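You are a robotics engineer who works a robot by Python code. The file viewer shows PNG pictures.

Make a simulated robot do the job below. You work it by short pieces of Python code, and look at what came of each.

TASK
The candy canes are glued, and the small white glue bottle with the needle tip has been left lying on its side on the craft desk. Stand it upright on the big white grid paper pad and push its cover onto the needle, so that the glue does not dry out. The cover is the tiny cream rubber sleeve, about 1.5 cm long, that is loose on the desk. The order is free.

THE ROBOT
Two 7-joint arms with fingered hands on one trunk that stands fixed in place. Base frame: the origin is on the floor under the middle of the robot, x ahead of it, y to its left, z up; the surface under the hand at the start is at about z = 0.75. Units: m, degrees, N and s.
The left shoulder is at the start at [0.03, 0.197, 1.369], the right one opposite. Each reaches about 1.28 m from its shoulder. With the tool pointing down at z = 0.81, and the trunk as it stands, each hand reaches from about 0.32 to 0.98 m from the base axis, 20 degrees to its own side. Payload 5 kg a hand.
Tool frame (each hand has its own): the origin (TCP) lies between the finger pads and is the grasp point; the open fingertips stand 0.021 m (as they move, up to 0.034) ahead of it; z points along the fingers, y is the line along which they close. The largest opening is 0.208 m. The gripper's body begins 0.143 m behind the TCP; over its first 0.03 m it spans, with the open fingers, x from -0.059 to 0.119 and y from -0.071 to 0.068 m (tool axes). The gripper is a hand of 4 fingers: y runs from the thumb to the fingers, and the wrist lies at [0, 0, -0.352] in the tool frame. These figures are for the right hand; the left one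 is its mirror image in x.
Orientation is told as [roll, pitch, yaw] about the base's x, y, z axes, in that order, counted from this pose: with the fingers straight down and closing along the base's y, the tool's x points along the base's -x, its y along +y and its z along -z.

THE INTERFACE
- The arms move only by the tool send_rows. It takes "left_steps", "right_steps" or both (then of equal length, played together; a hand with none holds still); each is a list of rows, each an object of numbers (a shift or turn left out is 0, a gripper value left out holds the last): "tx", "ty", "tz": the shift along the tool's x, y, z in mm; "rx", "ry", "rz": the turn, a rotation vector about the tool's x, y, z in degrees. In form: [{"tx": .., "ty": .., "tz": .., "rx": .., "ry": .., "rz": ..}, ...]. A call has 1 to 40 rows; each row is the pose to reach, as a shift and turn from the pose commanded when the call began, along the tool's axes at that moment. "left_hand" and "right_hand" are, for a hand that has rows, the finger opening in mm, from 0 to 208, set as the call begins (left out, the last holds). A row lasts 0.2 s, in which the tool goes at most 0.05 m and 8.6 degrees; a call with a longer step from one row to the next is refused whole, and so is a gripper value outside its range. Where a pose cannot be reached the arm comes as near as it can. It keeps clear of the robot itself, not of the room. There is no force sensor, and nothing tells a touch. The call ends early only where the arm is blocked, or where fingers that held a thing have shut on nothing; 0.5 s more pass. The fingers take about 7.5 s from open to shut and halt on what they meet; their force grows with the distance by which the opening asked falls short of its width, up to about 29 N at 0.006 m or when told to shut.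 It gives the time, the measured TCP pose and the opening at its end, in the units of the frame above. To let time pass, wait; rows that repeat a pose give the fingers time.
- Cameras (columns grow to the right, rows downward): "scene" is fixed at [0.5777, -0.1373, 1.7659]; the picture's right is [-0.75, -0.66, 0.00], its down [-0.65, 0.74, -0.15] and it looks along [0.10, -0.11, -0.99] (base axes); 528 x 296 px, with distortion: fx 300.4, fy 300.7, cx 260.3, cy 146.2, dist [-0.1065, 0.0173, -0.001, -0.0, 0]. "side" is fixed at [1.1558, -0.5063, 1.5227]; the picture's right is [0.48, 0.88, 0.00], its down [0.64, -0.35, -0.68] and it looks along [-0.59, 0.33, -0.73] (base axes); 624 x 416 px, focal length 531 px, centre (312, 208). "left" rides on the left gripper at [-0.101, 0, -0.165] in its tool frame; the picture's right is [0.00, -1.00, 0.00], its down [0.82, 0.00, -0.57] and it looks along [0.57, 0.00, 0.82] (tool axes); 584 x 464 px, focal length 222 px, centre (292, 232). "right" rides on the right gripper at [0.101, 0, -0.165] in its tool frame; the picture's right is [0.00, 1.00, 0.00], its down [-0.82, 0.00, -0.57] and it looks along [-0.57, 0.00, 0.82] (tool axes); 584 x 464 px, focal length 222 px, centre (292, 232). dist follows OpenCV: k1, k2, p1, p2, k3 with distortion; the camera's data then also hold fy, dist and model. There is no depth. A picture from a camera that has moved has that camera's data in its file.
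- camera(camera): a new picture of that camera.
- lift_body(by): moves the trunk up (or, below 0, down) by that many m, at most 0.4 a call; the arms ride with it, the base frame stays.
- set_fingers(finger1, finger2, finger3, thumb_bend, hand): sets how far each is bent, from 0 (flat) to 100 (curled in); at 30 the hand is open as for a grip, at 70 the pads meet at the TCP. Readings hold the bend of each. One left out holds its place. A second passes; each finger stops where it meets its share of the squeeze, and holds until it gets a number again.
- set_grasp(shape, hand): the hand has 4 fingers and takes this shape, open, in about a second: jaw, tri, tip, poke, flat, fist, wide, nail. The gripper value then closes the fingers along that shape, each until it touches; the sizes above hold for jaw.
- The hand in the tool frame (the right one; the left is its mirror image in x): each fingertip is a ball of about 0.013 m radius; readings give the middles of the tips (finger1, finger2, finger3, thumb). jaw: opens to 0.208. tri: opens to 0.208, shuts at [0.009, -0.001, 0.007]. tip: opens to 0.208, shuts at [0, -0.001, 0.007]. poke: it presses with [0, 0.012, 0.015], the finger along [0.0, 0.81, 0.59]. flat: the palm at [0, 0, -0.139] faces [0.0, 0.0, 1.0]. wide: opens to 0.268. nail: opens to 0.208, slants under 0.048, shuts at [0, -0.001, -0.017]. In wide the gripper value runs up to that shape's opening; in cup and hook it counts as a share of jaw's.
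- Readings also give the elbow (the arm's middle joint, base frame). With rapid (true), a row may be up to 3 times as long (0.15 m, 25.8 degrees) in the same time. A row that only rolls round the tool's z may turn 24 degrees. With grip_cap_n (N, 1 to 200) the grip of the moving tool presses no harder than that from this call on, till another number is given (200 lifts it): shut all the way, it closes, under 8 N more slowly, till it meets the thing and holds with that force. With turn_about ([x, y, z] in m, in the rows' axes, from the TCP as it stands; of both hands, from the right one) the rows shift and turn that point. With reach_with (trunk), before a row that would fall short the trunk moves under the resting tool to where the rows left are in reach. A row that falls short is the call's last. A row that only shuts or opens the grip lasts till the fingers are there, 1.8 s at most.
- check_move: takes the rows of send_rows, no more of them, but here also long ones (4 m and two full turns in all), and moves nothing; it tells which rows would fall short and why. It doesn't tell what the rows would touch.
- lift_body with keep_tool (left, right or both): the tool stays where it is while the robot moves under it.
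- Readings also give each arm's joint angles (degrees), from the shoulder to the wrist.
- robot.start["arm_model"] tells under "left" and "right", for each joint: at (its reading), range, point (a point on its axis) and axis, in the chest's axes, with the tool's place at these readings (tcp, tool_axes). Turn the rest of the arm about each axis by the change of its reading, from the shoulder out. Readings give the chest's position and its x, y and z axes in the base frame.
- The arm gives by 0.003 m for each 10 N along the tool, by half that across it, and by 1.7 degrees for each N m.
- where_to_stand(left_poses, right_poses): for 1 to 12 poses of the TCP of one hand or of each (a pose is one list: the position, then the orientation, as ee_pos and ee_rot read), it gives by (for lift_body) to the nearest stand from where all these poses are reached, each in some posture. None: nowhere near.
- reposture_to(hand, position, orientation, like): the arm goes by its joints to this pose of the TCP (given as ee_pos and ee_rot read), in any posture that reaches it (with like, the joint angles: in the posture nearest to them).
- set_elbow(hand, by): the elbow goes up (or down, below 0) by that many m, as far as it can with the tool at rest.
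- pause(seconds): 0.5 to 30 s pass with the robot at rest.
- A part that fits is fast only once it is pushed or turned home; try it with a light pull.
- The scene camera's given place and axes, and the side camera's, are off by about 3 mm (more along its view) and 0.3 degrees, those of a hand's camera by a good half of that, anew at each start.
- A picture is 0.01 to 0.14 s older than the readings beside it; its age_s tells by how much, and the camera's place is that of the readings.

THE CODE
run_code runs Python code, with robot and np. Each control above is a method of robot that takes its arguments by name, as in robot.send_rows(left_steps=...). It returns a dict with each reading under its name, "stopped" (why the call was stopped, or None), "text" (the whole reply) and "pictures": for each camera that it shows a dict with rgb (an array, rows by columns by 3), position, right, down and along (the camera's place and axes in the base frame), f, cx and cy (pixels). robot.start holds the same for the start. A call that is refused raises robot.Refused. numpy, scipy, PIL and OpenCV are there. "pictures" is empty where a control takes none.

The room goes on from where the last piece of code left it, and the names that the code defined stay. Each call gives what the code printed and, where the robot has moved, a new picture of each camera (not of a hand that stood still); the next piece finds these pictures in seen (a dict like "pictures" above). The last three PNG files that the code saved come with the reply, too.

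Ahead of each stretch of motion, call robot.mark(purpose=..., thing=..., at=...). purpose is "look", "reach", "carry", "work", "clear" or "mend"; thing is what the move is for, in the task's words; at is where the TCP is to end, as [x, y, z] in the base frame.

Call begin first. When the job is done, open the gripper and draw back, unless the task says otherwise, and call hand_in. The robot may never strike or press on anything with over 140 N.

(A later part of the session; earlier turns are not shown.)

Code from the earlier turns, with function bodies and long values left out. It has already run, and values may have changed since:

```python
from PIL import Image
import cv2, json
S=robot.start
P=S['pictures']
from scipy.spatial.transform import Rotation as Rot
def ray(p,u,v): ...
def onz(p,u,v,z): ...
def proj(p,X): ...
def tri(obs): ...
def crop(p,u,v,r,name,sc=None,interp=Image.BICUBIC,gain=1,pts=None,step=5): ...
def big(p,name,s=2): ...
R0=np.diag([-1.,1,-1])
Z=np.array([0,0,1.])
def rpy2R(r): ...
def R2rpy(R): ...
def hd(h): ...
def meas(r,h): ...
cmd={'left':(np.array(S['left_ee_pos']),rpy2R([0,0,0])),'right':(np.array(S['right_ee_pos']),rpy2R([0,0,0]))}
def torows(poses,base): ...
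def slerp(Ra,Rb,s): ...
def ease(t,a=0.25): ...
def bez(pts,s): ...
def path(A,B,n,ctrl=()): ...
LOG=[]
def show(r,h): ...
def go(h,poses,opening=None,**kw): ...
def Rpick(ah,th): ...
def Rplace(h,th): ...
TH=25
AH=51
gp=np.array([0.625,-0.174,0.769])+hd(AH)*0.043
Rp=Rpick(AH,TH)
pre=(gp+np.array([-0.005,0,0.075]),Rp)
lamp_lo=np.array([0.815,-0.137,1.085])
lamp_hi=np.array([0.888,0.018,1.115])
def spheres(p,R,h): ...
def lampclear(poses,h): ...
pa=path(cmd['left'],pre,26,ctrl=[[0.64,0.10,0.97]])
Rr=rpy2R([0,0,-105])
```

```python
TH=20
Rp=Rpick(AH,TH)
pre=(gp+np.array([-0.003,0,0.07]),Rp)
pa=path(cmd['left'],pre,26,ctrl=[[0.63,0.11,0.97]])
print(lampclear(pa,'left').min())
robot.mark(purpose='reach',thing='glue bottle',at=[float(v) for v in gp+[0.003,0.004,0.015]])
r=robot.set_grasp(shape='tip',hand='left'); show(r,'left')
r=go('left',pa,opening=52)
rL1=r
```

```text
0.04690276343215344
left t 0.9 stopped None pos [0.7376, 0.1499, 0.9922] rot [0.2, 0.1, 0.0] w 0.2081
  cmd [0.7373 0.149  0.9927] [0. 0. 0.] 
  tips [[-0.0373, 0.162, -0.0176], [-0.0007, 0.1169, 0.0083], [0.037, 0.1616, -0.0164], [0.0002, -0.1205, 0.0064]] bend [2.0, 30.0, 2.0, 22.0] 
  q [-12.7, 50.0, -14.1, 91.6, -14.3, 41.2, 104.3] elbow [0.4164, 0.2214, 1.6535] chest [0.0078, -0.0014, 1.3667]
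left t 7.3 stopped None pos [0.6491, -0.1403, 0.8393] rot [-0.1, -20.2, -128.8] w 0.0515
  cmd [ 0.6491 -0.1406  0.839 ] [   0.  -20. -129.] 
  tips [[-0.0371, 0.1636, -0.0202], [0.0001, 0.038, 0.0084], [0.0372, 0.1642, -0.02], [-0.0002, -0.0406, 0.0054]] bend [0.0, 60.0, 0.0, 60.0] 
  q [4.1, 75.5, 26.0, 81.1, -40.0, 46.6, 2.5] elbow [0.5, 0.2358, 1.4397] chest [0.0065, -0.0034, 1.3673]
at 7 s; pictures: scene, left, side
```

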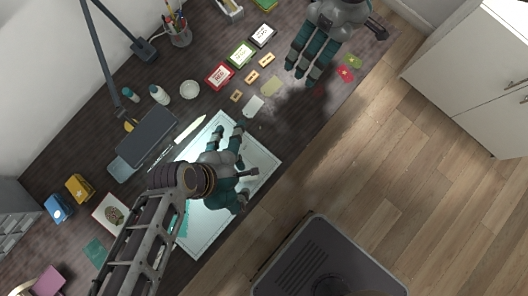

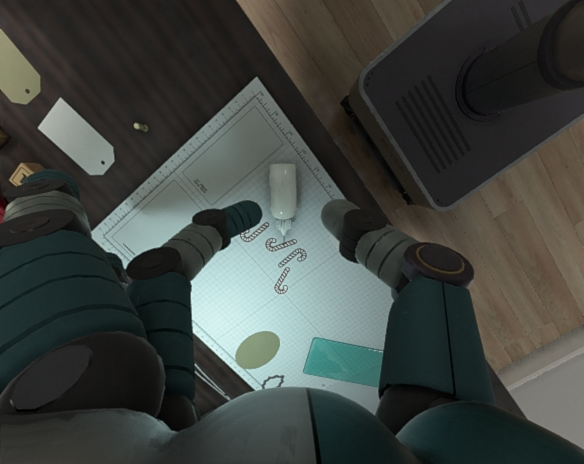

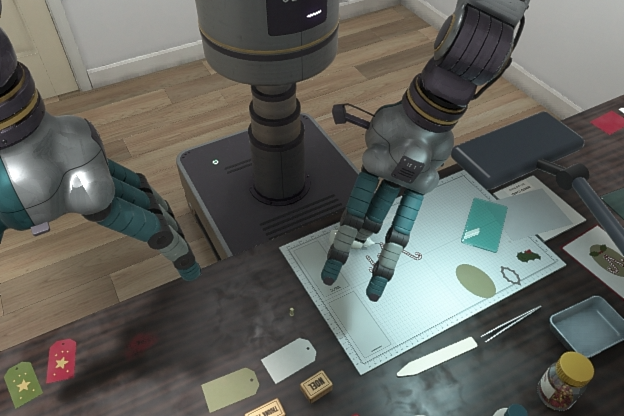

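```python
PL1=seen['left']; PS1=seen['side']; PC1=seen['scene']
print({a:b for a,b in PL1.items() if a!='rgb'})
p,R=meas(rL1,'left')
tips=[proj(PL1,p+R@np.array(t)) for t in rL1['left_fingertips']]
crop(PL1,292,215,70,'a.png',gain=1.4,pts=tips,step=10)
def rect(p,z,x0,x1,y0,y1,res=0.0005):
    xs=np.arange(x1,x0,-res); ys=np.arange(y1,y0,-res)
    Y,X=np.meshgrid(ys,xs)
    uv=proj(p,np.stack([X.ravel(),Y.ravel(),np.full(X.size,z)],1))
    if 'dist' not in p: uv=uv-0.5
    return cv2.remap(p['rgb'],uv[:,0].reshape(X.shape).astype(np.float32),uv[:,1].reshape(X.shape).astype(np.float32),cv2.INTER_CUBIC)
ims=[rect(q,0.753,0.55,0.9,-0.42,0.0,0.0007) for q in (P['side'],P['left'],P['right'],PL1)]
Image.fromarray(np.vstack([np.hstack(ims[:2]),np.hstack(ims[2:])])).save('b.png')
crop(PL1,141,127,15,'c.png',gain=1.8)
```

```text
{'position': array([ 0.6256, -0.1693,  1.029 ]), 'right': array([-0.7833,  0.6217,  0.0034]), 'down': array([0.602 , 0.757 , 0.2542]), 'along': array([ 0.1555,  0.2011, -0.9672]), 'f': 222.0, 'cx': 292.0, 'cy': 232.0, 'age_s': 0.087}
a.png origin 222 145 scale 6
c.png origin 126 112 scale 30
at 7 s; pictures: a.png, b.png, c.png
```

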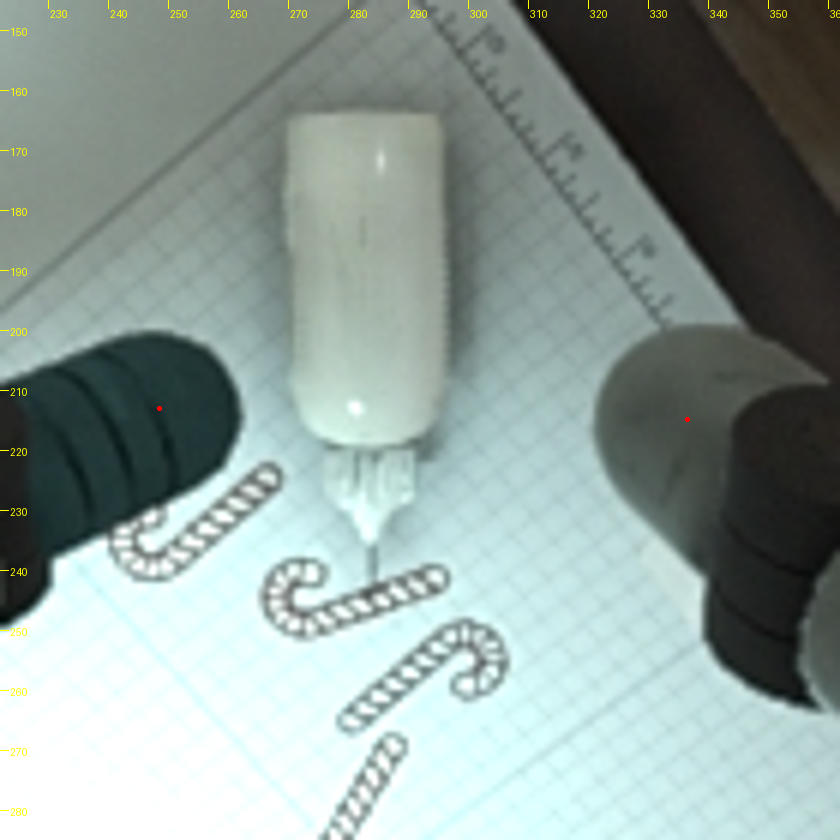

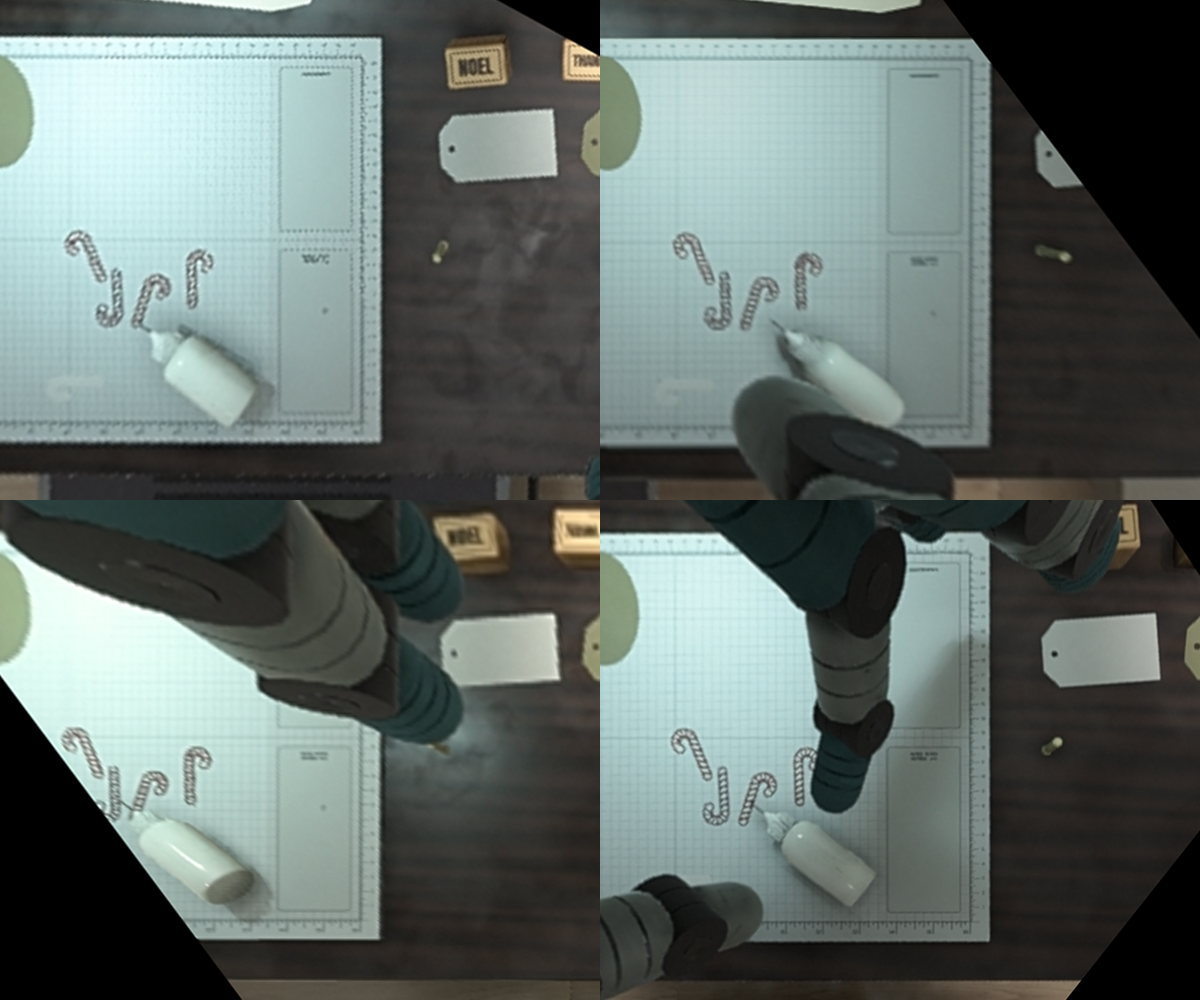

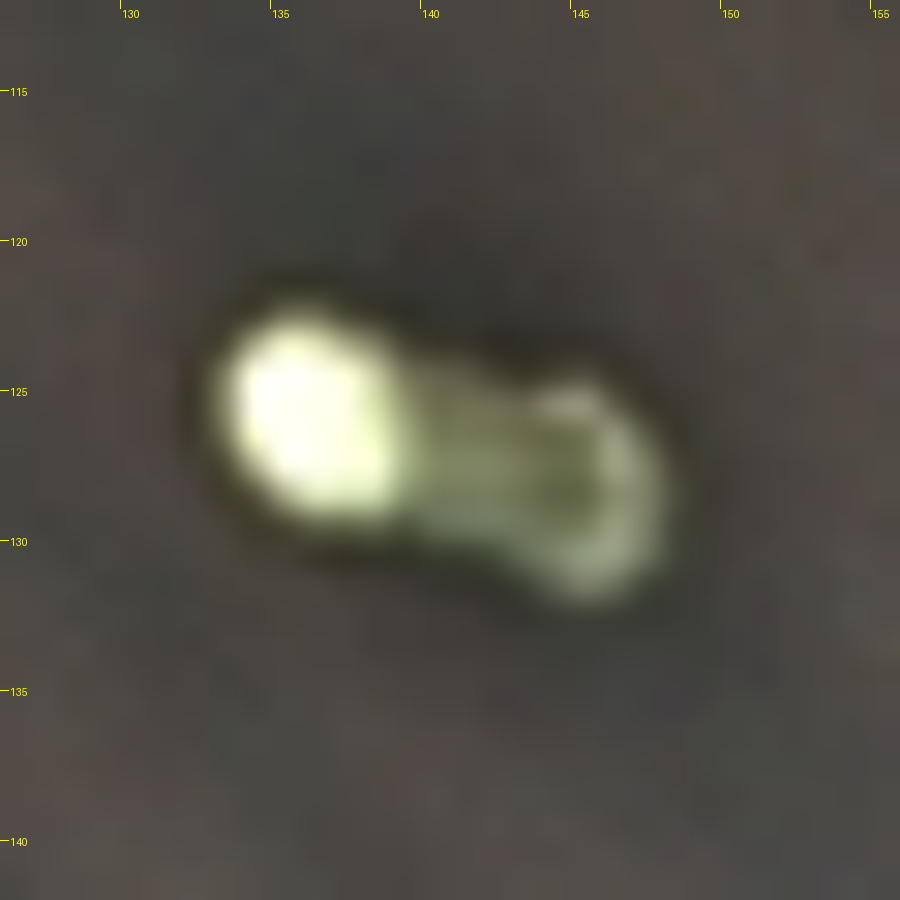

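```python
from scipy.optimize import least_squares
def patch(p,c,z,half,res=0.0005):
    g=rect(p,z,c[0]-half+1e-9,c[0]+half,c[1]-half+1e-9,c[1]+half,res).astype(np.float32).mean(2)
    return g
def match(ref,q,c,z,half=0.016,srch=0.010,res=0.0005):
    f=lambda g: cv2.GaussianBlur(np.log(g+20),(0,0),1.6)-cv2.GaussianBlur(np.log(g+20),(0,0),9)
    k=int(round(srch/res))
    A=f(patch(ref,c,z,half+srch))[k:-k,k:-k]; B=f(patch(q,c,z,half+srch))
    M=cv2.matchTemplate(B,A,cv2.TM_CCOEFF_NORMED); i,j=np.unravel_index(M.argmax(),M.shape)
    if not(0<i<M.shape[0]-1 and 0<j<M.shape[1]-1): return None
    di=0.5*(M[i-1,j]-M[i+1,j])/(M[i-1,j]-2*M[i,j]+M[i+1,j]); dj=0.5*(M[i,j-1]-M[i,j+1])/(M[i,j-1]-2*M[i,j]+M[i,j+1])
    X=np.array([c[0]-(i+di-k)*res,c[1]-(j+dj-k)*res,z])
    return proj(q,X),M[i,j],X
def r2w(u,v): return np.array([0.9-v*0.0007,-u*0.0007,0.753])
feat=[]
for (u,v,kind) in [(381,442,0),(381,38,0),(80,250,0),(112,310,0),(155,288,0),(200,262,0),(280,242,0),(352,242,0),(280,66,0),(280,413,0),(452,149,1),(556,176,1),(554,110,1),(595,142,1),(12,160,0)]:
    uv=proj(P['side'],r2w(u,v)); feat.append((onz(P['side'],*uv,0.757 if kind==0 else 0.751),kind))
for (u,v,kind) in [(566,264.5,0),(510,275,0),(529,256,0),(62,362,1),(23,385,1),(205,386,1),(461,268,0)]:
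    feat.append((onz(P['side'],u,v,0.757 if kind==0 else 0.751),kind))
views=[('side',P['side']),('scene',P['scene']),('left',P['left']),('right',P['right']),('left',PL1)]
OBS=[(0,i,proj(P['side'],X)) for i,(X,k) in enumerate(feat)]
def addview(vi,thr=0.75):
    q=views[vi][1]; o=[]
    for i,(X,k) in enumerate(feat):
        uv=proj(q,X); H,W=q['rgb'].shape[:2]
        if (X-q['position'])@q['along']<0.05 or not(12<uv[0]<W-12 and 12<uv[1]<H-12): continue
        m=match(P['side'],q,X,X[2])
        if m and m[1]>thr: OBS.append((vi,i,m[0])); o.append((i,round(float(m[1]),2),np.round((m[2]-X)[:2]*1000,1).tolist()))
    print(vi,o)
for vi in range(1,5): addview(vi)
def adj(p,d):
    C=np.column_stack([p['right'],p['down'],p['along']]); U,_,Vt=np.linalg.svd(C); C=U@Vt
    q=dict(p); q['position']=p['position']+C@d[:3]; C=C@Rot.from_rotvec(d[3:]).as_matrix()
    q['right'],q['down'],q['along']=C.T; return q
CAM=['side','scene','left','right']
TIPOBS=[(4,meas(rL1,'left')[0]+meas(rL1,'left')[1]@np.array(rL1['left_fingertips'][1]),np.array([247.3,214.6])),(4,meas(rL1,'left')[0]+meas(rL1,'left')[1]@np.array(rL1['left_fingertips'][3]),np.array([337.3,215.0]))]
def BA():
    nv=len(views);nf=len(feat)
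    def un(x): return x[:24].reshape(4,6),x[24:24+6*nv].reshape(nv,6),x[24+6*nv:26+6*nv],x[26+6*nv:].reshape(nf,2)
    def res(x):
        c,v,z,F=un(x); V=[adj(q,c[CAM.index(n)]+v[i]) for i,(n,q) in enumerate(views)]
        r=[]
        for vi,i,uv in OBS:
            e=(proj(V[vi],[*F[i],z[feat[i][1]]])-uv)/0.3; r.append(e/np.sqrt(np.sqrt(1+(e@e)/4)))
        for vi,X,uv in TIPOBS: r.append((proj(adj(views[vi][1],c[CAM.index(views[vi][0])]),X)-uv)/0.8)
        for i in range(4):
            s=1 if i<2 else 0.55
            r+= [c[i,:3]/(np.array([0.002,0.002,0.004])*s),c[i,3:]/np.radians(0.2*s)]
        for i,(n,q) in enumerate(views):
            s=1 if n in('left','right') else 0.01
            r+=[v[i,:3]/(0.0005*s),v[i,3:]/np.radians(0.1*s)]
        return np.concatenate(r)
    x0=np.concatenate([np.zeros(24+6*nv),[0.757,0.751],np.array([f[0][:2] for f in feat]).ravel()])
    s=least_squares(res,x0,x_scale=0.001); c,v,z,F=un(s.x)
    sd=np.sqrt(np.diag(np.linalg.inv(s.jac.T@s.jac)))
    print('cost',s.cost,len(OBS),'z',z,un(sd)[2]); print(np.c_[c[:,:3]*1000,np.degrees(c[:,3:])])
    return c,[adj(q,c[CAM.index(n)]+v[i]) for i,(n,q) in enumerate(views)],z,F
cal,V,zz,F=BA()
print('cone',tri([(V[0],374.8,243.2),(V[2],436.0,184.2),(V[3],571.0,128.6),(V[4],283.9,235.6)]))
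print('bottom',tri([(V[0],330.4,237.4),(V[3],552.6,91.3),(V[4],282.8,163.6)]))
print('tip',tri([(V[2],432.6,180.4),(V[4],284.0,242.6)]))
print('cover top',tri([(V[0],291.8,309.0),(V[2],555.9,157.5),(V[3],439.7,155.9),(V[4],136.5,126.0)]))
print('cover bot',tri([(V[0],291.8,314.6),(V[2],548.3,155.1),(V[3],434.3,153.9),(V[4],145.0,128.2)]))
```

```text
1 [(0, 0.95, [-6.2, 8.8]), (9, 0.77, [-6.5, 8.8]), (15, 0.94, [-9.0, 9.7]), (16, 0.9, [-8.2, 9.5]), (21, 0.91, [-7.5, 9.5])]
2 [(0, 0.97, [-3.5, -0.8]), (2, 0.78, [-3.0, -1.3]), (3, 0.85, [-3.2, -1.1]), (4, 0.85, [-3.0, -1.2]), (5, 0.79, [-2.9, -1.3]), (6, 0.91, [-2.9, -0.7]), (7, 0.93, [-2.9, -0.8]), (8, 0.95, [-3.0, -0.7]), (14, 0.99, [-2.9, -0.8]), (15, 0.97, [-3.2, -0.6]), (17, 0.96, [-2.8, -0.8]), (21, 0.99, [-2.9, -1.0])]
3 [(0, 0.96, [-0.7, -1.2]), (4, 0.85, [-0.8, -0.7]), (5, 0.85, [-1.1, -0.8]), (6, 0.83, [-1.4, -0.8]), (9, 0.93, [-1.1, -0.8]), (10, 0.91, [-0.7, -0.6]), (11, 0.95, [-1.7, -1.1]), (12, 0.96, [-0.9, -1.0]), (13, 0.95, [-1.6, -0.2]), (18, 0.84, [-1.1, -0.0]), (19, 0.93, [-1.3, 0.0]), (20, 0.97, [-1.5, -0.6])]
4 [(0, 0.97, [-1.6, -3.3]), (1, 0.76, [-1.4, -2.4]), (2, 0.83, [-2.3, -3.5]), (3, 0.86, [-2.3, -3.5]), (4, 0.83, [-2.0, -3.5]), (7, 0.93, [-1.9, -3.4]), (9, 0.89, [-2.2, -3.6]), (10, 0.99, [-1.3, -3.5]), (11, 0.98, [-1.1, -4.0]), (12, 0.98, [-0.7, -3.9]), (13, 0.98, [-0.8, -4.0]), (14, 0.98, [-2.7, -3.4]), (16, 0.88, [-2.9, -3.3]), (21, 0.99, [-2.7, -3.5])]
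cost 14.36378134365088 65 z [0.7552 0.7495] [0.0013 0.0013]
[[-1.0051 -0.3379  1.5916 -0.0377 -0.1296 -0.0538]
 [ 1.0753 -2.6342  0.1401  0.4561  0.181   0.1441]
 [ 0.3572 -0.5836  1.7376 -0.0049  0.0588  0.0024]
 [-0.5336 -0.2872 -0.3725  0.03   -0.0487 -0.1008]]
cone (array([ 0.6774, -0.1168,  0.7706]), [array([ 0.3, -0. ]), array([0.4, 0. ]), array([-0.2, -0.7]), array([-0.2,  0.5])])
bottom (array([ 0.6264, -0.1817,  0.7714]), [array([-0.3, -0.3]), array([-0.3, -0.1]), array([-0.2,  0.9])])
tip (array([ 0.6831, -0.1095,  0.7669]), [array([-0.1,  0.1]), array([-0.1,  0. ])])
cover top (array([ 0.7246, -0.3107,  0.7649]), [array([0.1, 0. ]), array([-0. ,  0.4]), array([-0.4,  0.5]), array([0.6, 0.1])])
cover bot (array([ 0.725 , -0.3117,  0.7495]), [array([-0.1, -0.2]), array([-0.1,  0.1]), array([-0.2,  0.3]), array([0.2, 0.1])])
at 7 s; pictures: none, as the robot has not moved
```

```python
b0=onz(V[4],282.8,163.9,0.7703); b1=onz(V[4],283.9,235.6,0.7703)
AH=np.degrees(np.arctan2(*(b1-b0)[[1,0]])); print(b0,b1,AH,np.linalg.norm(b1-b0))
Rp=Rpick(AH,TH)
gp=b0+hd(AH)*(0.043+0.0024); gp[2]=0.7785
print(gp,lampclear([(gp,Rp)],'left'))
robot.mark(purpose='reach',thing='glue bottle',at=[float(v) for v in gp])
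r=go('left',path(cmd['left'],(gp,Rp),8,ctrl=[gp+[0,0,0.03]])); rL2=r
```

```text
[ 0.6258 -0.1821  0.7703] [ 0.6768 -0.1172  0.7703] 51.85970856142889 0.08250135789859257
[ 0.6539 -0.1464  0.7785] [0.0368]
left t 9.1 stopped None pos [0.6546, -0.1449, 0.7809] rot [0.0, -20.1, -128.4] w 0.0515
  cmd [ 0.6539 -0.1464  0.7785] [   0.      -20.     -128.1403] 
  tips [[-0.0371, 0.1636, -0.0202], [0.0001, 0.038, 0.0084], [0.0372, 0.1642, -0.02], [-0.0002, -0.0406, 0.0054]] bend [0.0, 60.0, 0.0, 60.0] 
  q [3.7, 81.1, 24.1, 76.3, -40.5, 44.6, 1.0] elbow [0.5046, 0.2222, 1.3949] chest [0.0068, -0.0036, 1.3672]
at 9 s; pictures: scene, left, side
```

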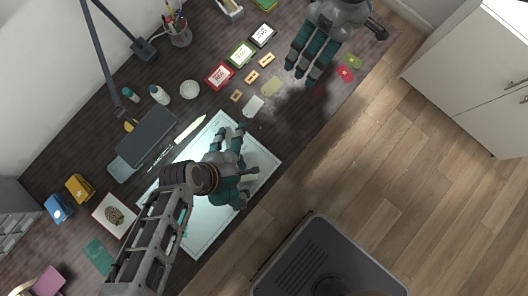

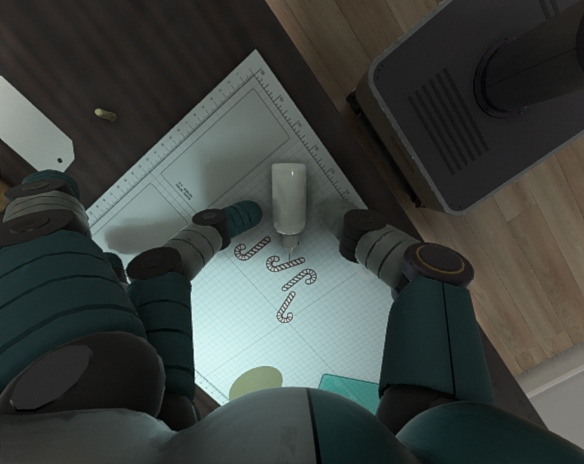

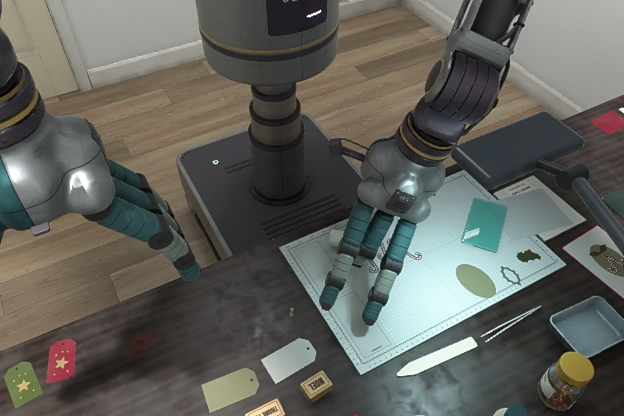

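```python
print(rL2['text'])
rr=robot.camera(camera='left'); show(rr,'left')
PL2=rr['pictures']['left']; views.append(('left',PL2)); addview(5,0.7)
cal,V,zz,F=BA()
print(V[5]['position']-adj(PL2,cal[2])['position'],V[4]['position']-adj(PL1,cal[2])['position'])
crop(PL2,292,215,70,'a.png',gain=1.8,step=10)
crop(PL2,106,115,18,'c.png',gain=2)
crop(seen['side'],440,130,70,'b.png',gain=1.5,step=10)
```

```text
t: 9.1
left_ee_pos: [0.6546, -0.1449, 0.7809]
left_ee_rot: [0.0, -20.1, -128.4]
left_grip_width: 0.0515
left_shape: tip
left_bend: [0.0, 60.0, 0.0, 60.0]
left_fingertips: [[-0.0371, 0.1636, -0.0202], [0.0001, 0.038, 0.0084], [0.0372, 0.1642, -0.02], [-0.0002, -0.0406, 0.0054]]
left_joint angles: [3.7, 81.1, 24.1, 76.3, -40.5, 44.6, 1.0]
left_elbow: [0.5046, 0.2222, 1.3949]
right_ee_pos: [0.7087, -0.5711, 1.0009]
right_ee_rot: [0.1, 0.1, -0.1]
right_grip_width: 0.2082
right_shape: jaw
right_bend: [30.0, 30.0, 30.0, 30.0]
right_fingertips: [[0.0366, 0.1157, 0.0094], [0.0007, 0.1161, 0.0085], [-0.0378, 0.1159, 0.0093], [-0.0002, -0.1189, 0.0068]]
right_joint angles: [26.8, 43.7, -1.5, 78.2, -21.7, 50.4, -104.9]
right_elbow: [0.3541, -0.4593, 1.6093]
left joints allow a turn about the tool's z of: [180.0, -230.0]
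trunk travel left (down, up): [-0.222, 0.268]
chest position: [0.0068, -0.0036, 1.3672]
chest axes: [[1.0, 0.0, -0.0048], [0.0, 1.0, 0.002], [0.0048, -0.002, 1.0]]
Traceback (most recent call last):
  File "code11", line 3, in <module>
    rr=robot.camera(camera='left'); show(rr,'left')
                                    ~~~~^^^^^^^^^^^
  File "code6", line 27, in show
    print(h,'t',r['t'],'stopped',r['stopped'],'pos',r[h+'_ee_pos'],'rot',r[h+'_ee_rot'],'w',r[h+'_grip_width'])
                ~^^^^^
KeyError: 't'
at 9 s; pictures: none, as the robot has not moved
```

```python
print(rr['text'], seen['left']['position'], rr['pictures']['left']['position'])
PL2=rr['pictures']['left']; views.append(('left',PL2)); addview(5,0.7)
cal,V,zz,F=BA()
print(V[5]['position']-adj(PL2,cal[2])['position'],V[4]['position']-adj(PL1,cal[2])['position'])
crop(PL2,292,215,70,'a.png',gain=1.8,step=10)
crop(PL2,106,115,18,'c.png',gain=2)
crop(seen['side'],440,130,70,'b.png',gain=1.5,step=10)
```

```text
taken [ 0.6286 -0.1737  0.9707] [ 0.6286 -0.1737  0.9707]
5 [(0, 0.97, [-2.3, -0.9]), (2, 0.8, [-2.6, -1.2]), (3, 0.84, [-2.9, -1.2]), (4, 0.8, [-2.6, -1.3]), (7, 0.95, [-2.5, -1.4]), (9, 0.87, [-3.0, -1.5]), (10, 0.71, [-2.5, -2.3]), (14, 0.99, [-2.9, -0.8]), (21, 0.99, [-2.9, -1.1])]
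cost 19.682559842568697 74 z [0.7551 0.7494] [0.0012 0.0012]
[[-1.1493 -0.4198  1.8343 -0.0313 -0.1067 -0.0451]
 [ 1.0434 -2.5347  0.2799  0.4384  0.1748  0.1505]
 [ 0.1545 -0.5425  1.8035  0.0077  0.0642 -0.0024]
 [-0.347  -0.3883 -0.3001  0.0428 -0.0449 -0.0917]]
[ 0.0003 -0.0005 -0.0001] [-0.0003  0.0008  0.0002]
a.png origin 222 145 scale 6
c.png origin 88 97 scale 25
b.png origin 370 60 scale 6
at 9 s; pictures: a.png, c.png, b.png
```

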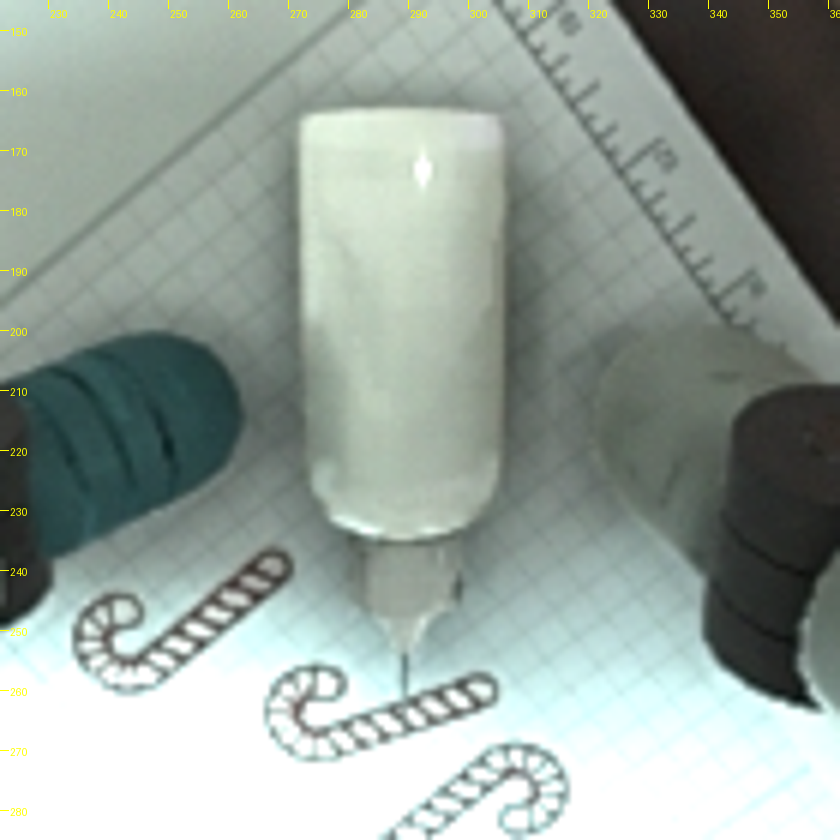

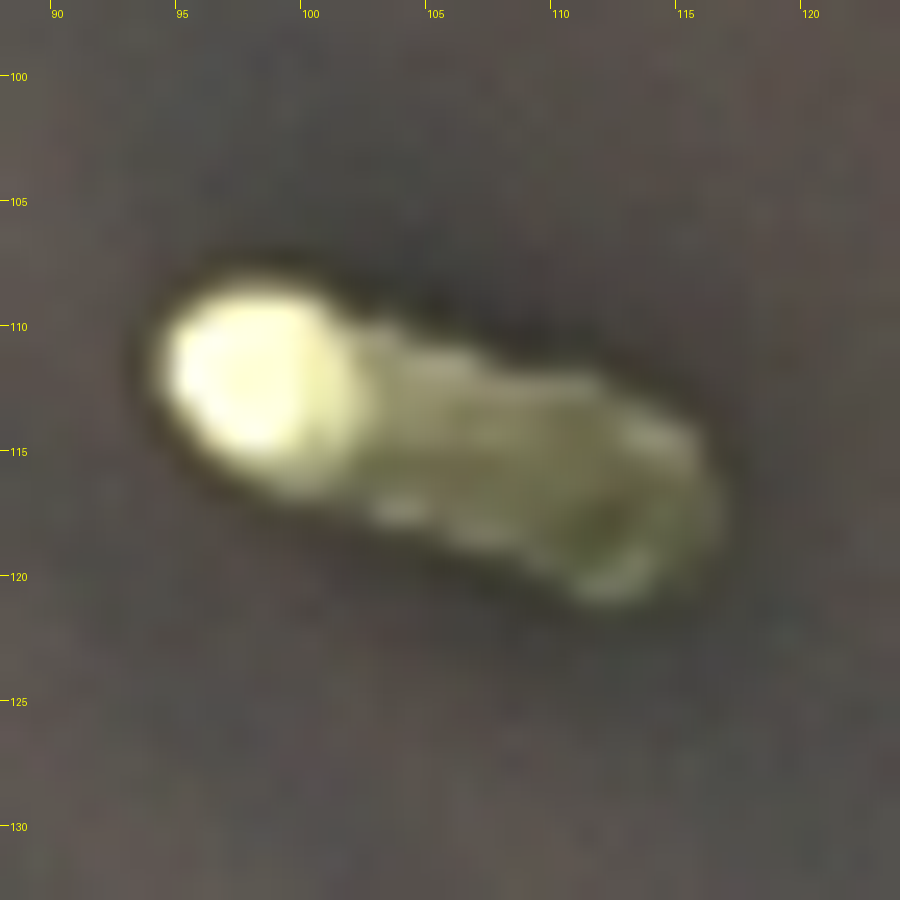

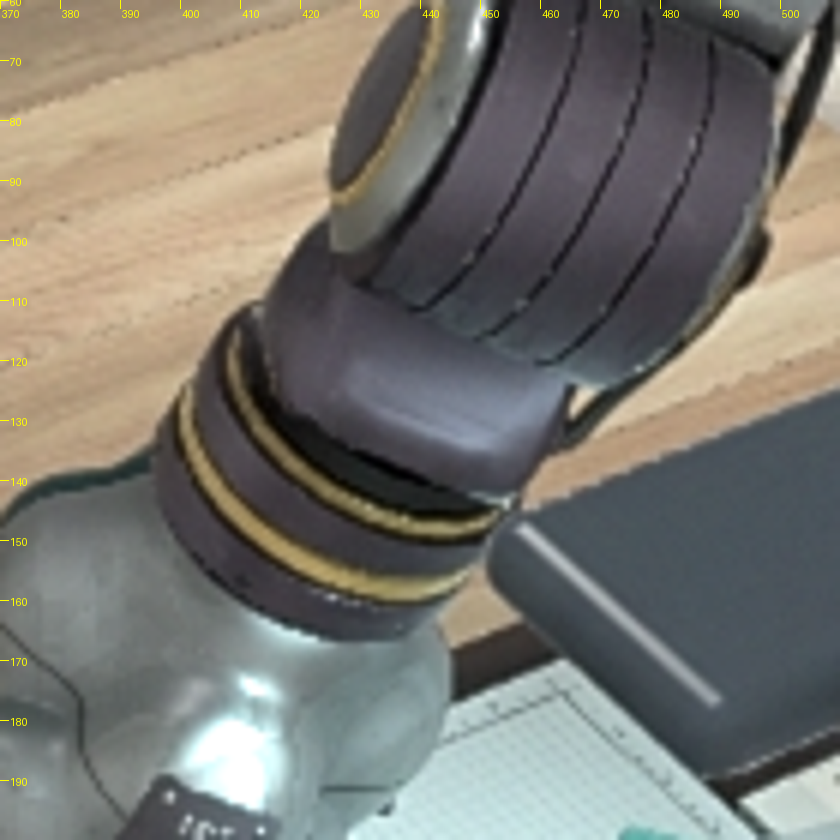

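```python
g2=gp+Rp[:,1]*0.0016-Z*0.0015
r=go('left',[(g2,Rp)]*4,opening=0,grip_cap_n=8); rL3=r
crop(r['pictures']['left'] if 'left' in r['pictures'] else robot.camera(camera='left')['pictures']['left'],292,215,70,'a.png',gain=1.8,step=10)
print(r['text'][:400])
```

```text
left t 10.4 stopped None pos [0.6543, -0.1451, 0.7814] rot [-0.4, -19.9, -128.2] w 0.0257
  cmd [ 0.6551 -0.1473  0.777 ] [   0.      -20.     -128.1403] 
  tips [[-0.0371, 0.1636, -0.0202], [-0.0004, 0.0245, 0.0092], [0.0372, 0.1642, -0.02], [0.0002, -0.0322, 0.0062]] bend [0.0, 66.0, 0.0, 64.0] 
  q [3.4, 81.4, 24.1, 75.7, -40.3, 45.3, 1.1] elbow [0.507, 0.2195, 1.3986] chest [0.0061, -0.0033, 1.3673]
a.png origin 222 145 scale 6
t: 10.4
left_ee_pos: [0.6543, -0.1451, 0.7814]
left_ee_rot: [-0.4, -19.9, -128.2]
left_grip_width: 0.0257
left_shape: tip
left_bend: [0.0, 66.0, 0.0, 64.0]
left_fingertips: [[-0.0371, 0.1636, -0.0202], [-0.0004, 0.0245, 0.0092], [0.0372, 0.1642, -0.02], [0.0002, -0.0322, 0.0062]]
left_joint angles: [3.4, 81.4, 24.1, 75.7, -40.3, 45.3, 1.1]
left_elbow: [0.507, 0.2195, 1.3986]
right_ee_pos: [0.7083,
at 10 s; pictures: scene, left, side, a.png
```

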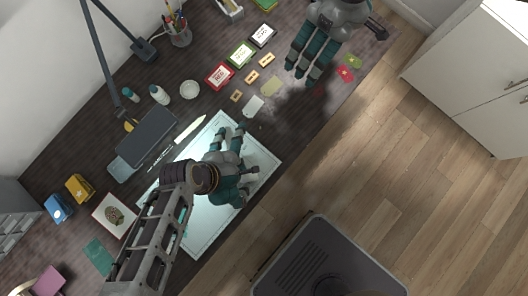

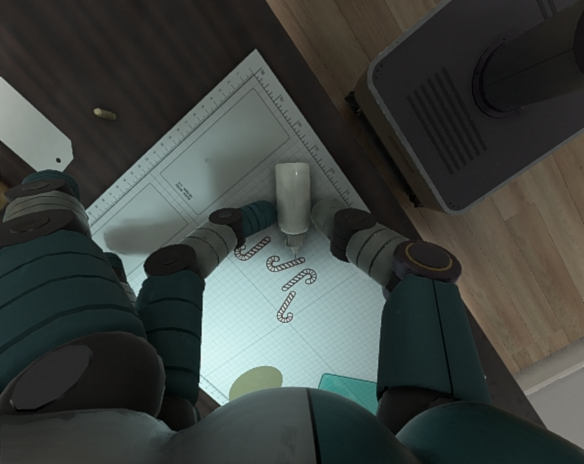

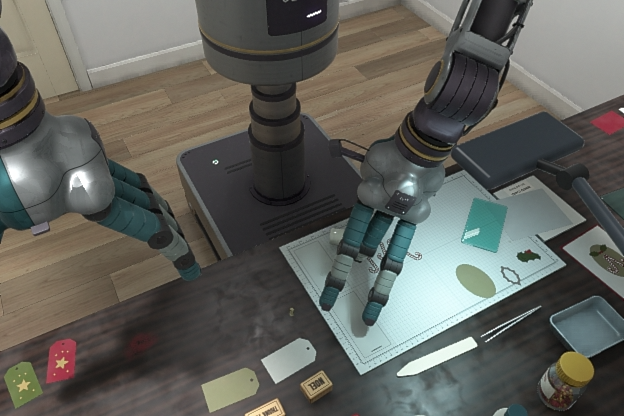

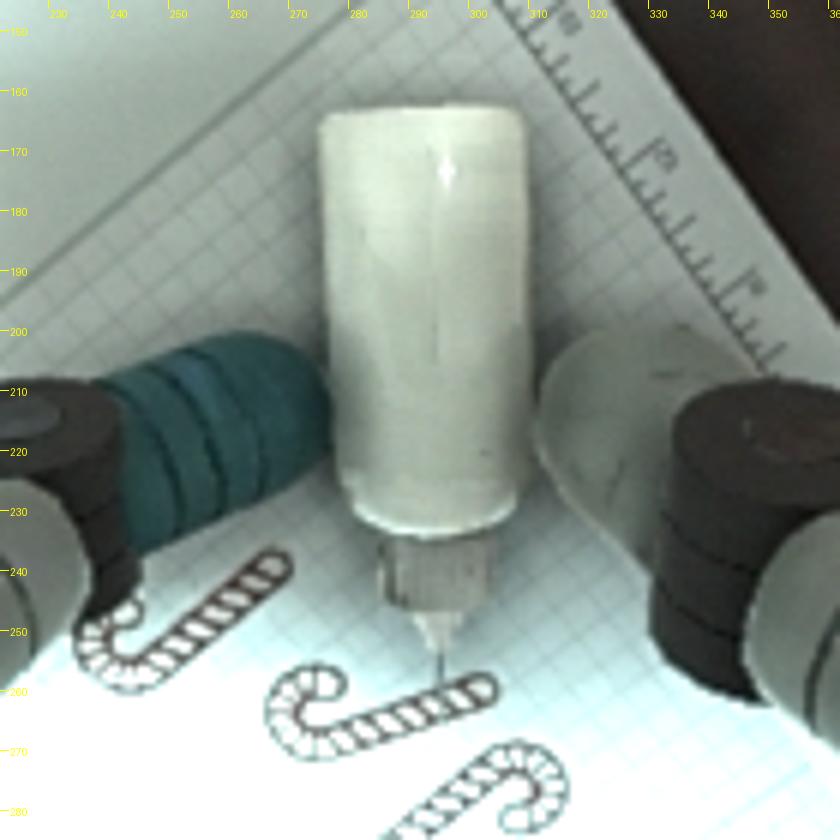

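```python
PL3=seen['left']
HP=-25
def RL(h,pitch): # pitch 0: as picked, 90: bottle upright
    return Rpick(h,TH-pitch)
print(np.abs(RL(HP,90)-Rplace(HP,TH)).max())
hov=np.array([0.638,-0.187,0.818])
n=30; poses=[]
def ss(t): t=np.clip(t,0,1); return ease(t,0.3)
for i in range(1,n+1):
    t=i/n; s=ss((t-0.14)/0.80)
    poses.append((bez([g2,g2+[0,0,0.13],hov+[0,0,0.07],hov],ease(t,0.15)),RL(AH+(HP-AH)*s,90*s)))
print(lampclear(poses,'left').min())
print(np.array([[ (p+R@np.array(c))[2] for c in ([0,0,0],[-0.037,0.164,-0.02],[-0.101,0,-0.165])]+[(p+R@np.array([-0.101,0,-0.165]))[0]] for p,R in poses]).T)
c=robot.check_move(left_steps=torows(poses,cmd['left'])); print(c['text'])
if c['text'].startswith('every row') and lampclear(poses,'left').min()>0.03:
    robot.mark(purpose='carry',thing='glue bottle',at=[0.638,-0.187,0.802])
    r=go('left',poses); rL4=r
```

```text
1.1102230246251565e-16
0.03551314747710803
[[0.7787 0.7837 0.7916 0.8021 0.814  0.825  0.8348 0.8433 0.8507 0.857
  0.8622 0.8662 0.8693 0.8714 0.8725 0.8727 0.872  0.8704 0.8681 0.8649
  0.861  0.8564 0.8512 0.8453 0.8387 0.8319 0.826  0.8216 0.8189 0.818 ]
 [0.8101 0.8151 0.8231 0.8335 0.8453 0.8559 0.8648 0.872  0.8777 0.8816
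  0.8839 0.8846 0.8841 0.8824 0.8797 0.876  0.8713 0.8659 0.8596 0.8527
  0.8451 0.8372 0.8292 0.8211 0.813  0.8049 0.7984 0.7937 0.791  0.7901]
 [0.9683 0.9733 0.9812 0.9916 1.0034 1.0137 1.0222 1.0285 1.0325 1.0337
  1.0319 1.0267 1.019  1.0089 0.9967 0.9825 0.9665 0.9488 0.9296 0.909
  0.8874 0.866  0.8464 0.8287 0.813  0.7994 0.7893 0.7832 0.7804 0.7795]
 [0.6314 0.6314 0.6313 0.6311 0.6302 0.6273 0.6223 0.6149 0.6049 0.5922
  0.5765 0.5585 0.5404 0.5228 0.5063 0.4913 0.4782 0.4674 0.4592 0.4539
  0.4514 0.4518 0.454  0.4572 0.4605 0.4633 0.4653 0.4662 0.4662 0.4662]]
every row is in reach
left fingertips at the last pose, as now bent (base frame): [[0.539, -0.321, 0.791], [0.634, -0.211, 0.816], [0.562, -0.332, 0.861], [0.656, -0.159, 0.817]]
left t 16.9 stopped None pos [0.6373, -0.1857, 0.8185] rot [0.0, 70.1, 154.9] w 0.0254
  cmd [ 0.638 -0.187  0.818] [  0.  70. 155.] 
  tips [[-0.0365, 0.1348, 0.0014], [0.0003, 0.0242, 0.0079], [0.0366, 0.1353, 0.0011], [-0.0002, -0.0305, 0.0063]] bend [19.0, 66.0, 19.0, 64.0] 
  q [-47.8, 99.8, -21.9, 113.7, -162.1, 84.9, 104.6] elbow [0.3547, -0.1574, 1.3708] chest [0.0053, -0.0043, 1.3673]
at 17 s; pictures: scene, left, side
```

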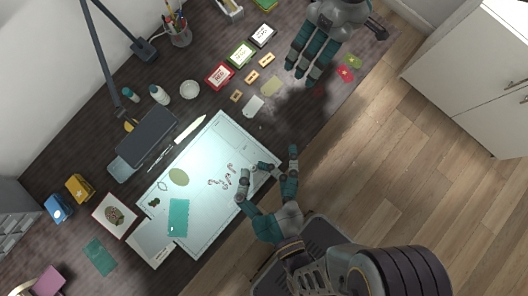

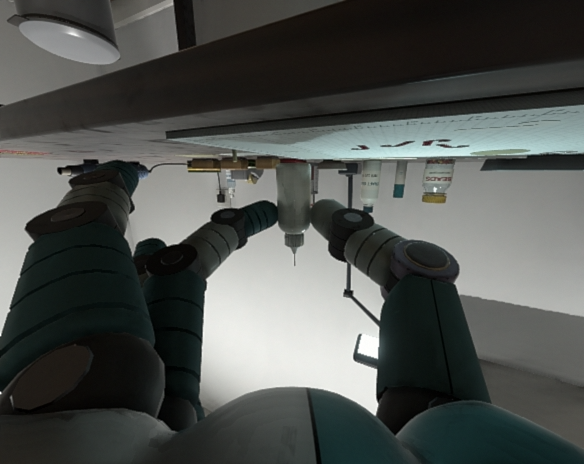

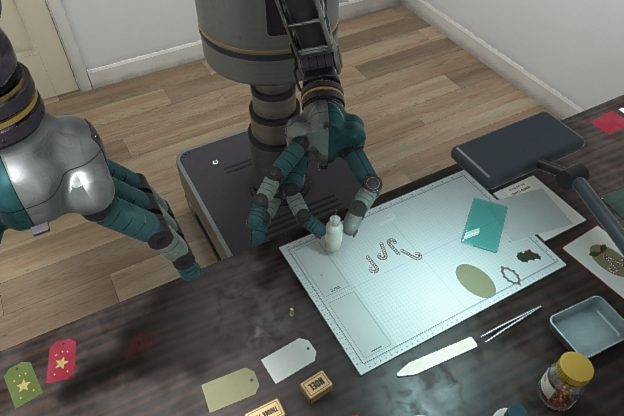

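```python
def avg(cam,n=8):
    L=[robot.camera(camera=cam)['pictures'][cam] for i in range(n)]
    q=dict(L[-1]); q['f32']=np.mean([l['rgb'].astype(np.float32) for l in L],0); q['rgb']=np.round(q['f32']).astype(np.uint8)
    print(cam,'noise',np.std(L[0]['rgb'].astype(float)-L[1]['rgb'])); return q
PL4=avg('left');PS4=avg('side');PC4=avg('scene')
crop(PL4,275,205,75,'a.png',gain=1.5,step=10)
crop(PS4,335,232,30,'b.png',gain=1.2)
crop(PC4,252,171,22,'c.png',gain=1.2)
```

```text
left noise 10.234270341204551
side noise 1.0905000540580292
scene noise 1.149843899202932
a.png origin 200 130 scale 6
b.png origin 305 202 scale 15
c.png origin 230 149 scale 20
at 17 s; pictures: a.png, b.png, c.png
```

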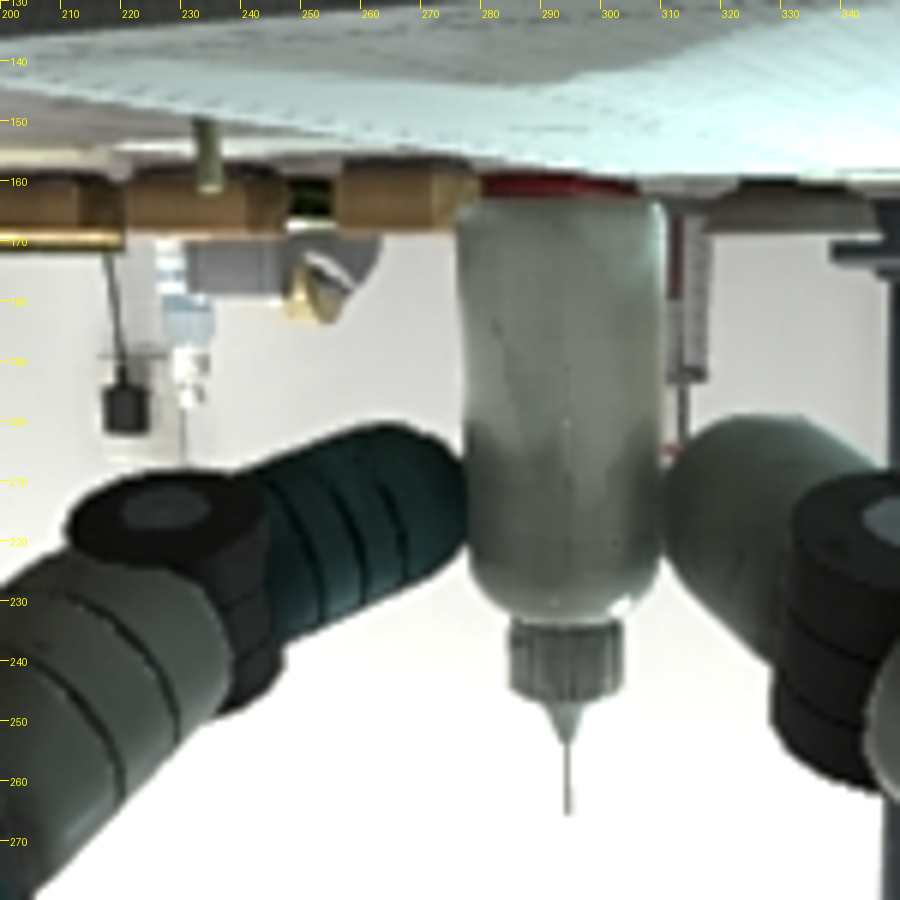

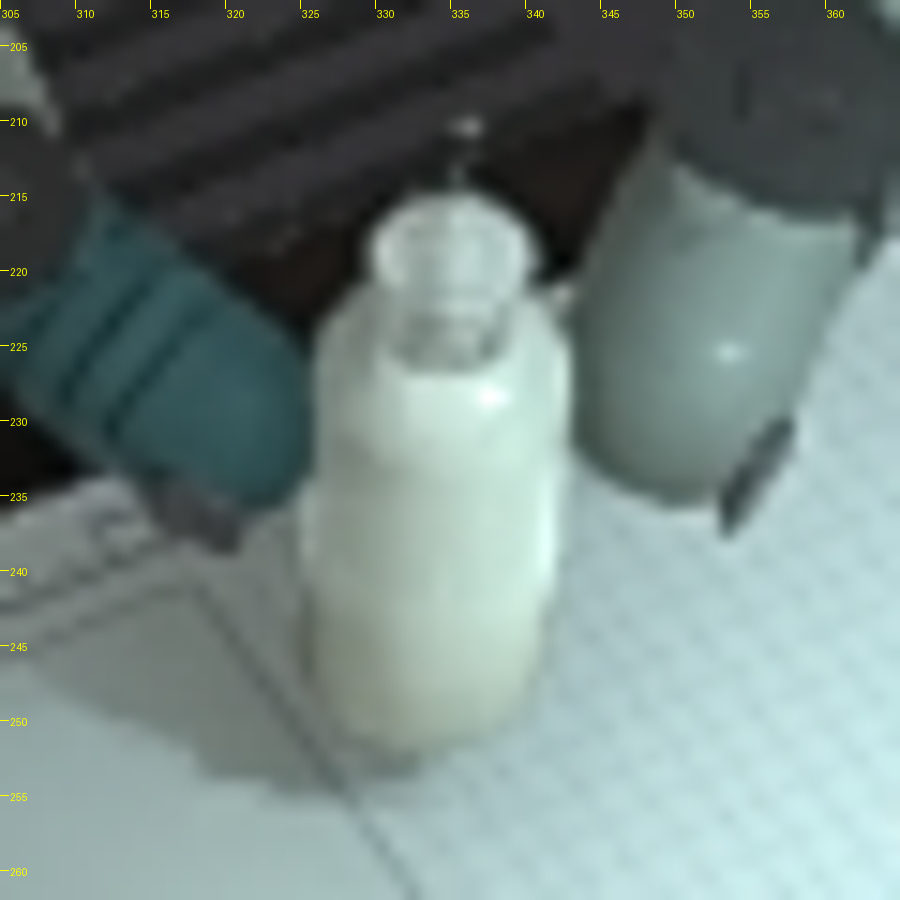

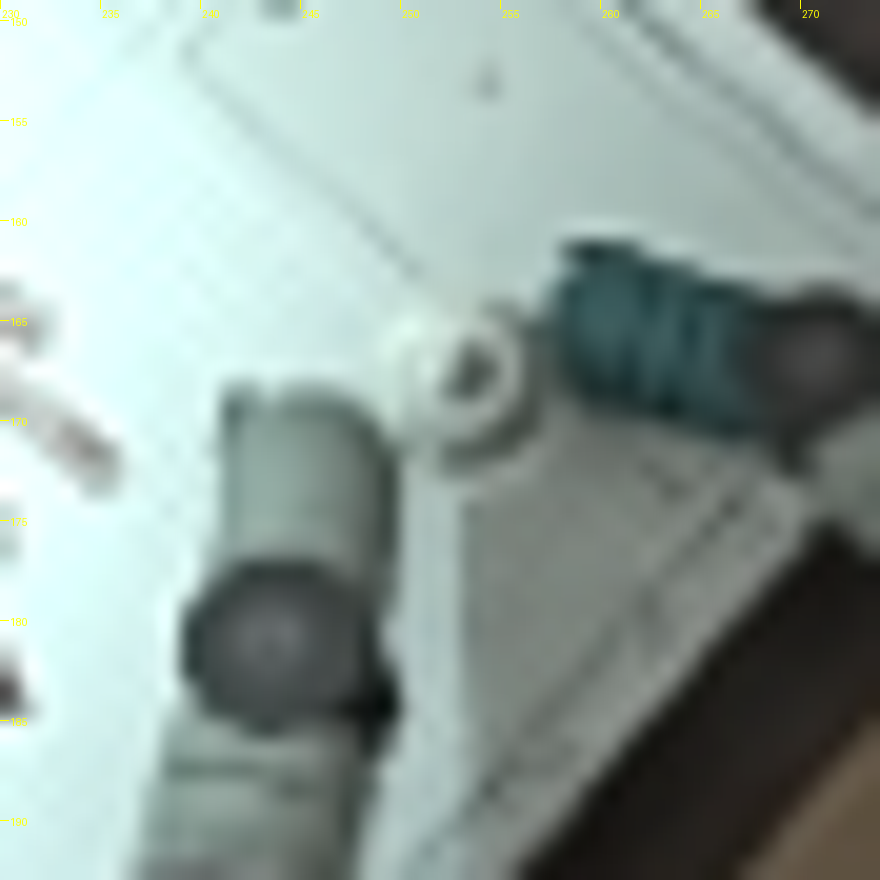

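```python
l=adj(PL4,cal[2]); s=adj(PS4,cal[0])
T=tri([(l,294.6,265.8),(s,335.9,210.3)]);B=tri([(l,293.3,163.3),(s,333.1,246.5)])
print(T,B,T[0]-B[0],np.linalg.norm(T[0]-B[0]))
print('cover in left',proj(l,[0.7248,-0.3112,0.7494]),proj(l,[0.7248,-0.3112,0.7652]))
print('pad corner',proj(l,[*F[0],zz[0]]),proj(l,[*F[0],zz[1]]))
p,R=meas(rL4,'left'); print([p+R@np.array(t) for t in rL4['left_fingertips']])
crop(PL4,175,140,20,'a.png',gain=2.5)
crop(PL4,234,156,15,'b.png',gain=2)
crop(PL4,294,252,20,'c.png',gain=1)
```

```text
(array([ 0.6488, -0.1861,  0.8681]), [array([0.2, 0.1]), array([-0.1,  0. ])]) (array([ 0.6493, -0.1886,  0.7736]), [array([0.2, 0. ]), array([-0.1,  0. ])]) [-0.0005  0.0025  0.0945] 0.09451394041524402
cover in left [234.62   147.8263] [235.3168 160.0727]
pad corner [164.4929 135.9048] [163.4231 127.7994]
[array([ 0.5701, -0.3031,  0.7837]), array([ 0.6339, -0.2108,  0.8161]), array([ 0.5921, -0.3139,  0.8525]), array([ 0.6555, -0.1606,  0.8162])]
a.png origin 155 120 scale 22
b.png origin 219 141 scale 30
c.png origin 274 232 scale 22
at 17 s; pictures: a.png, b.png, c.png
```

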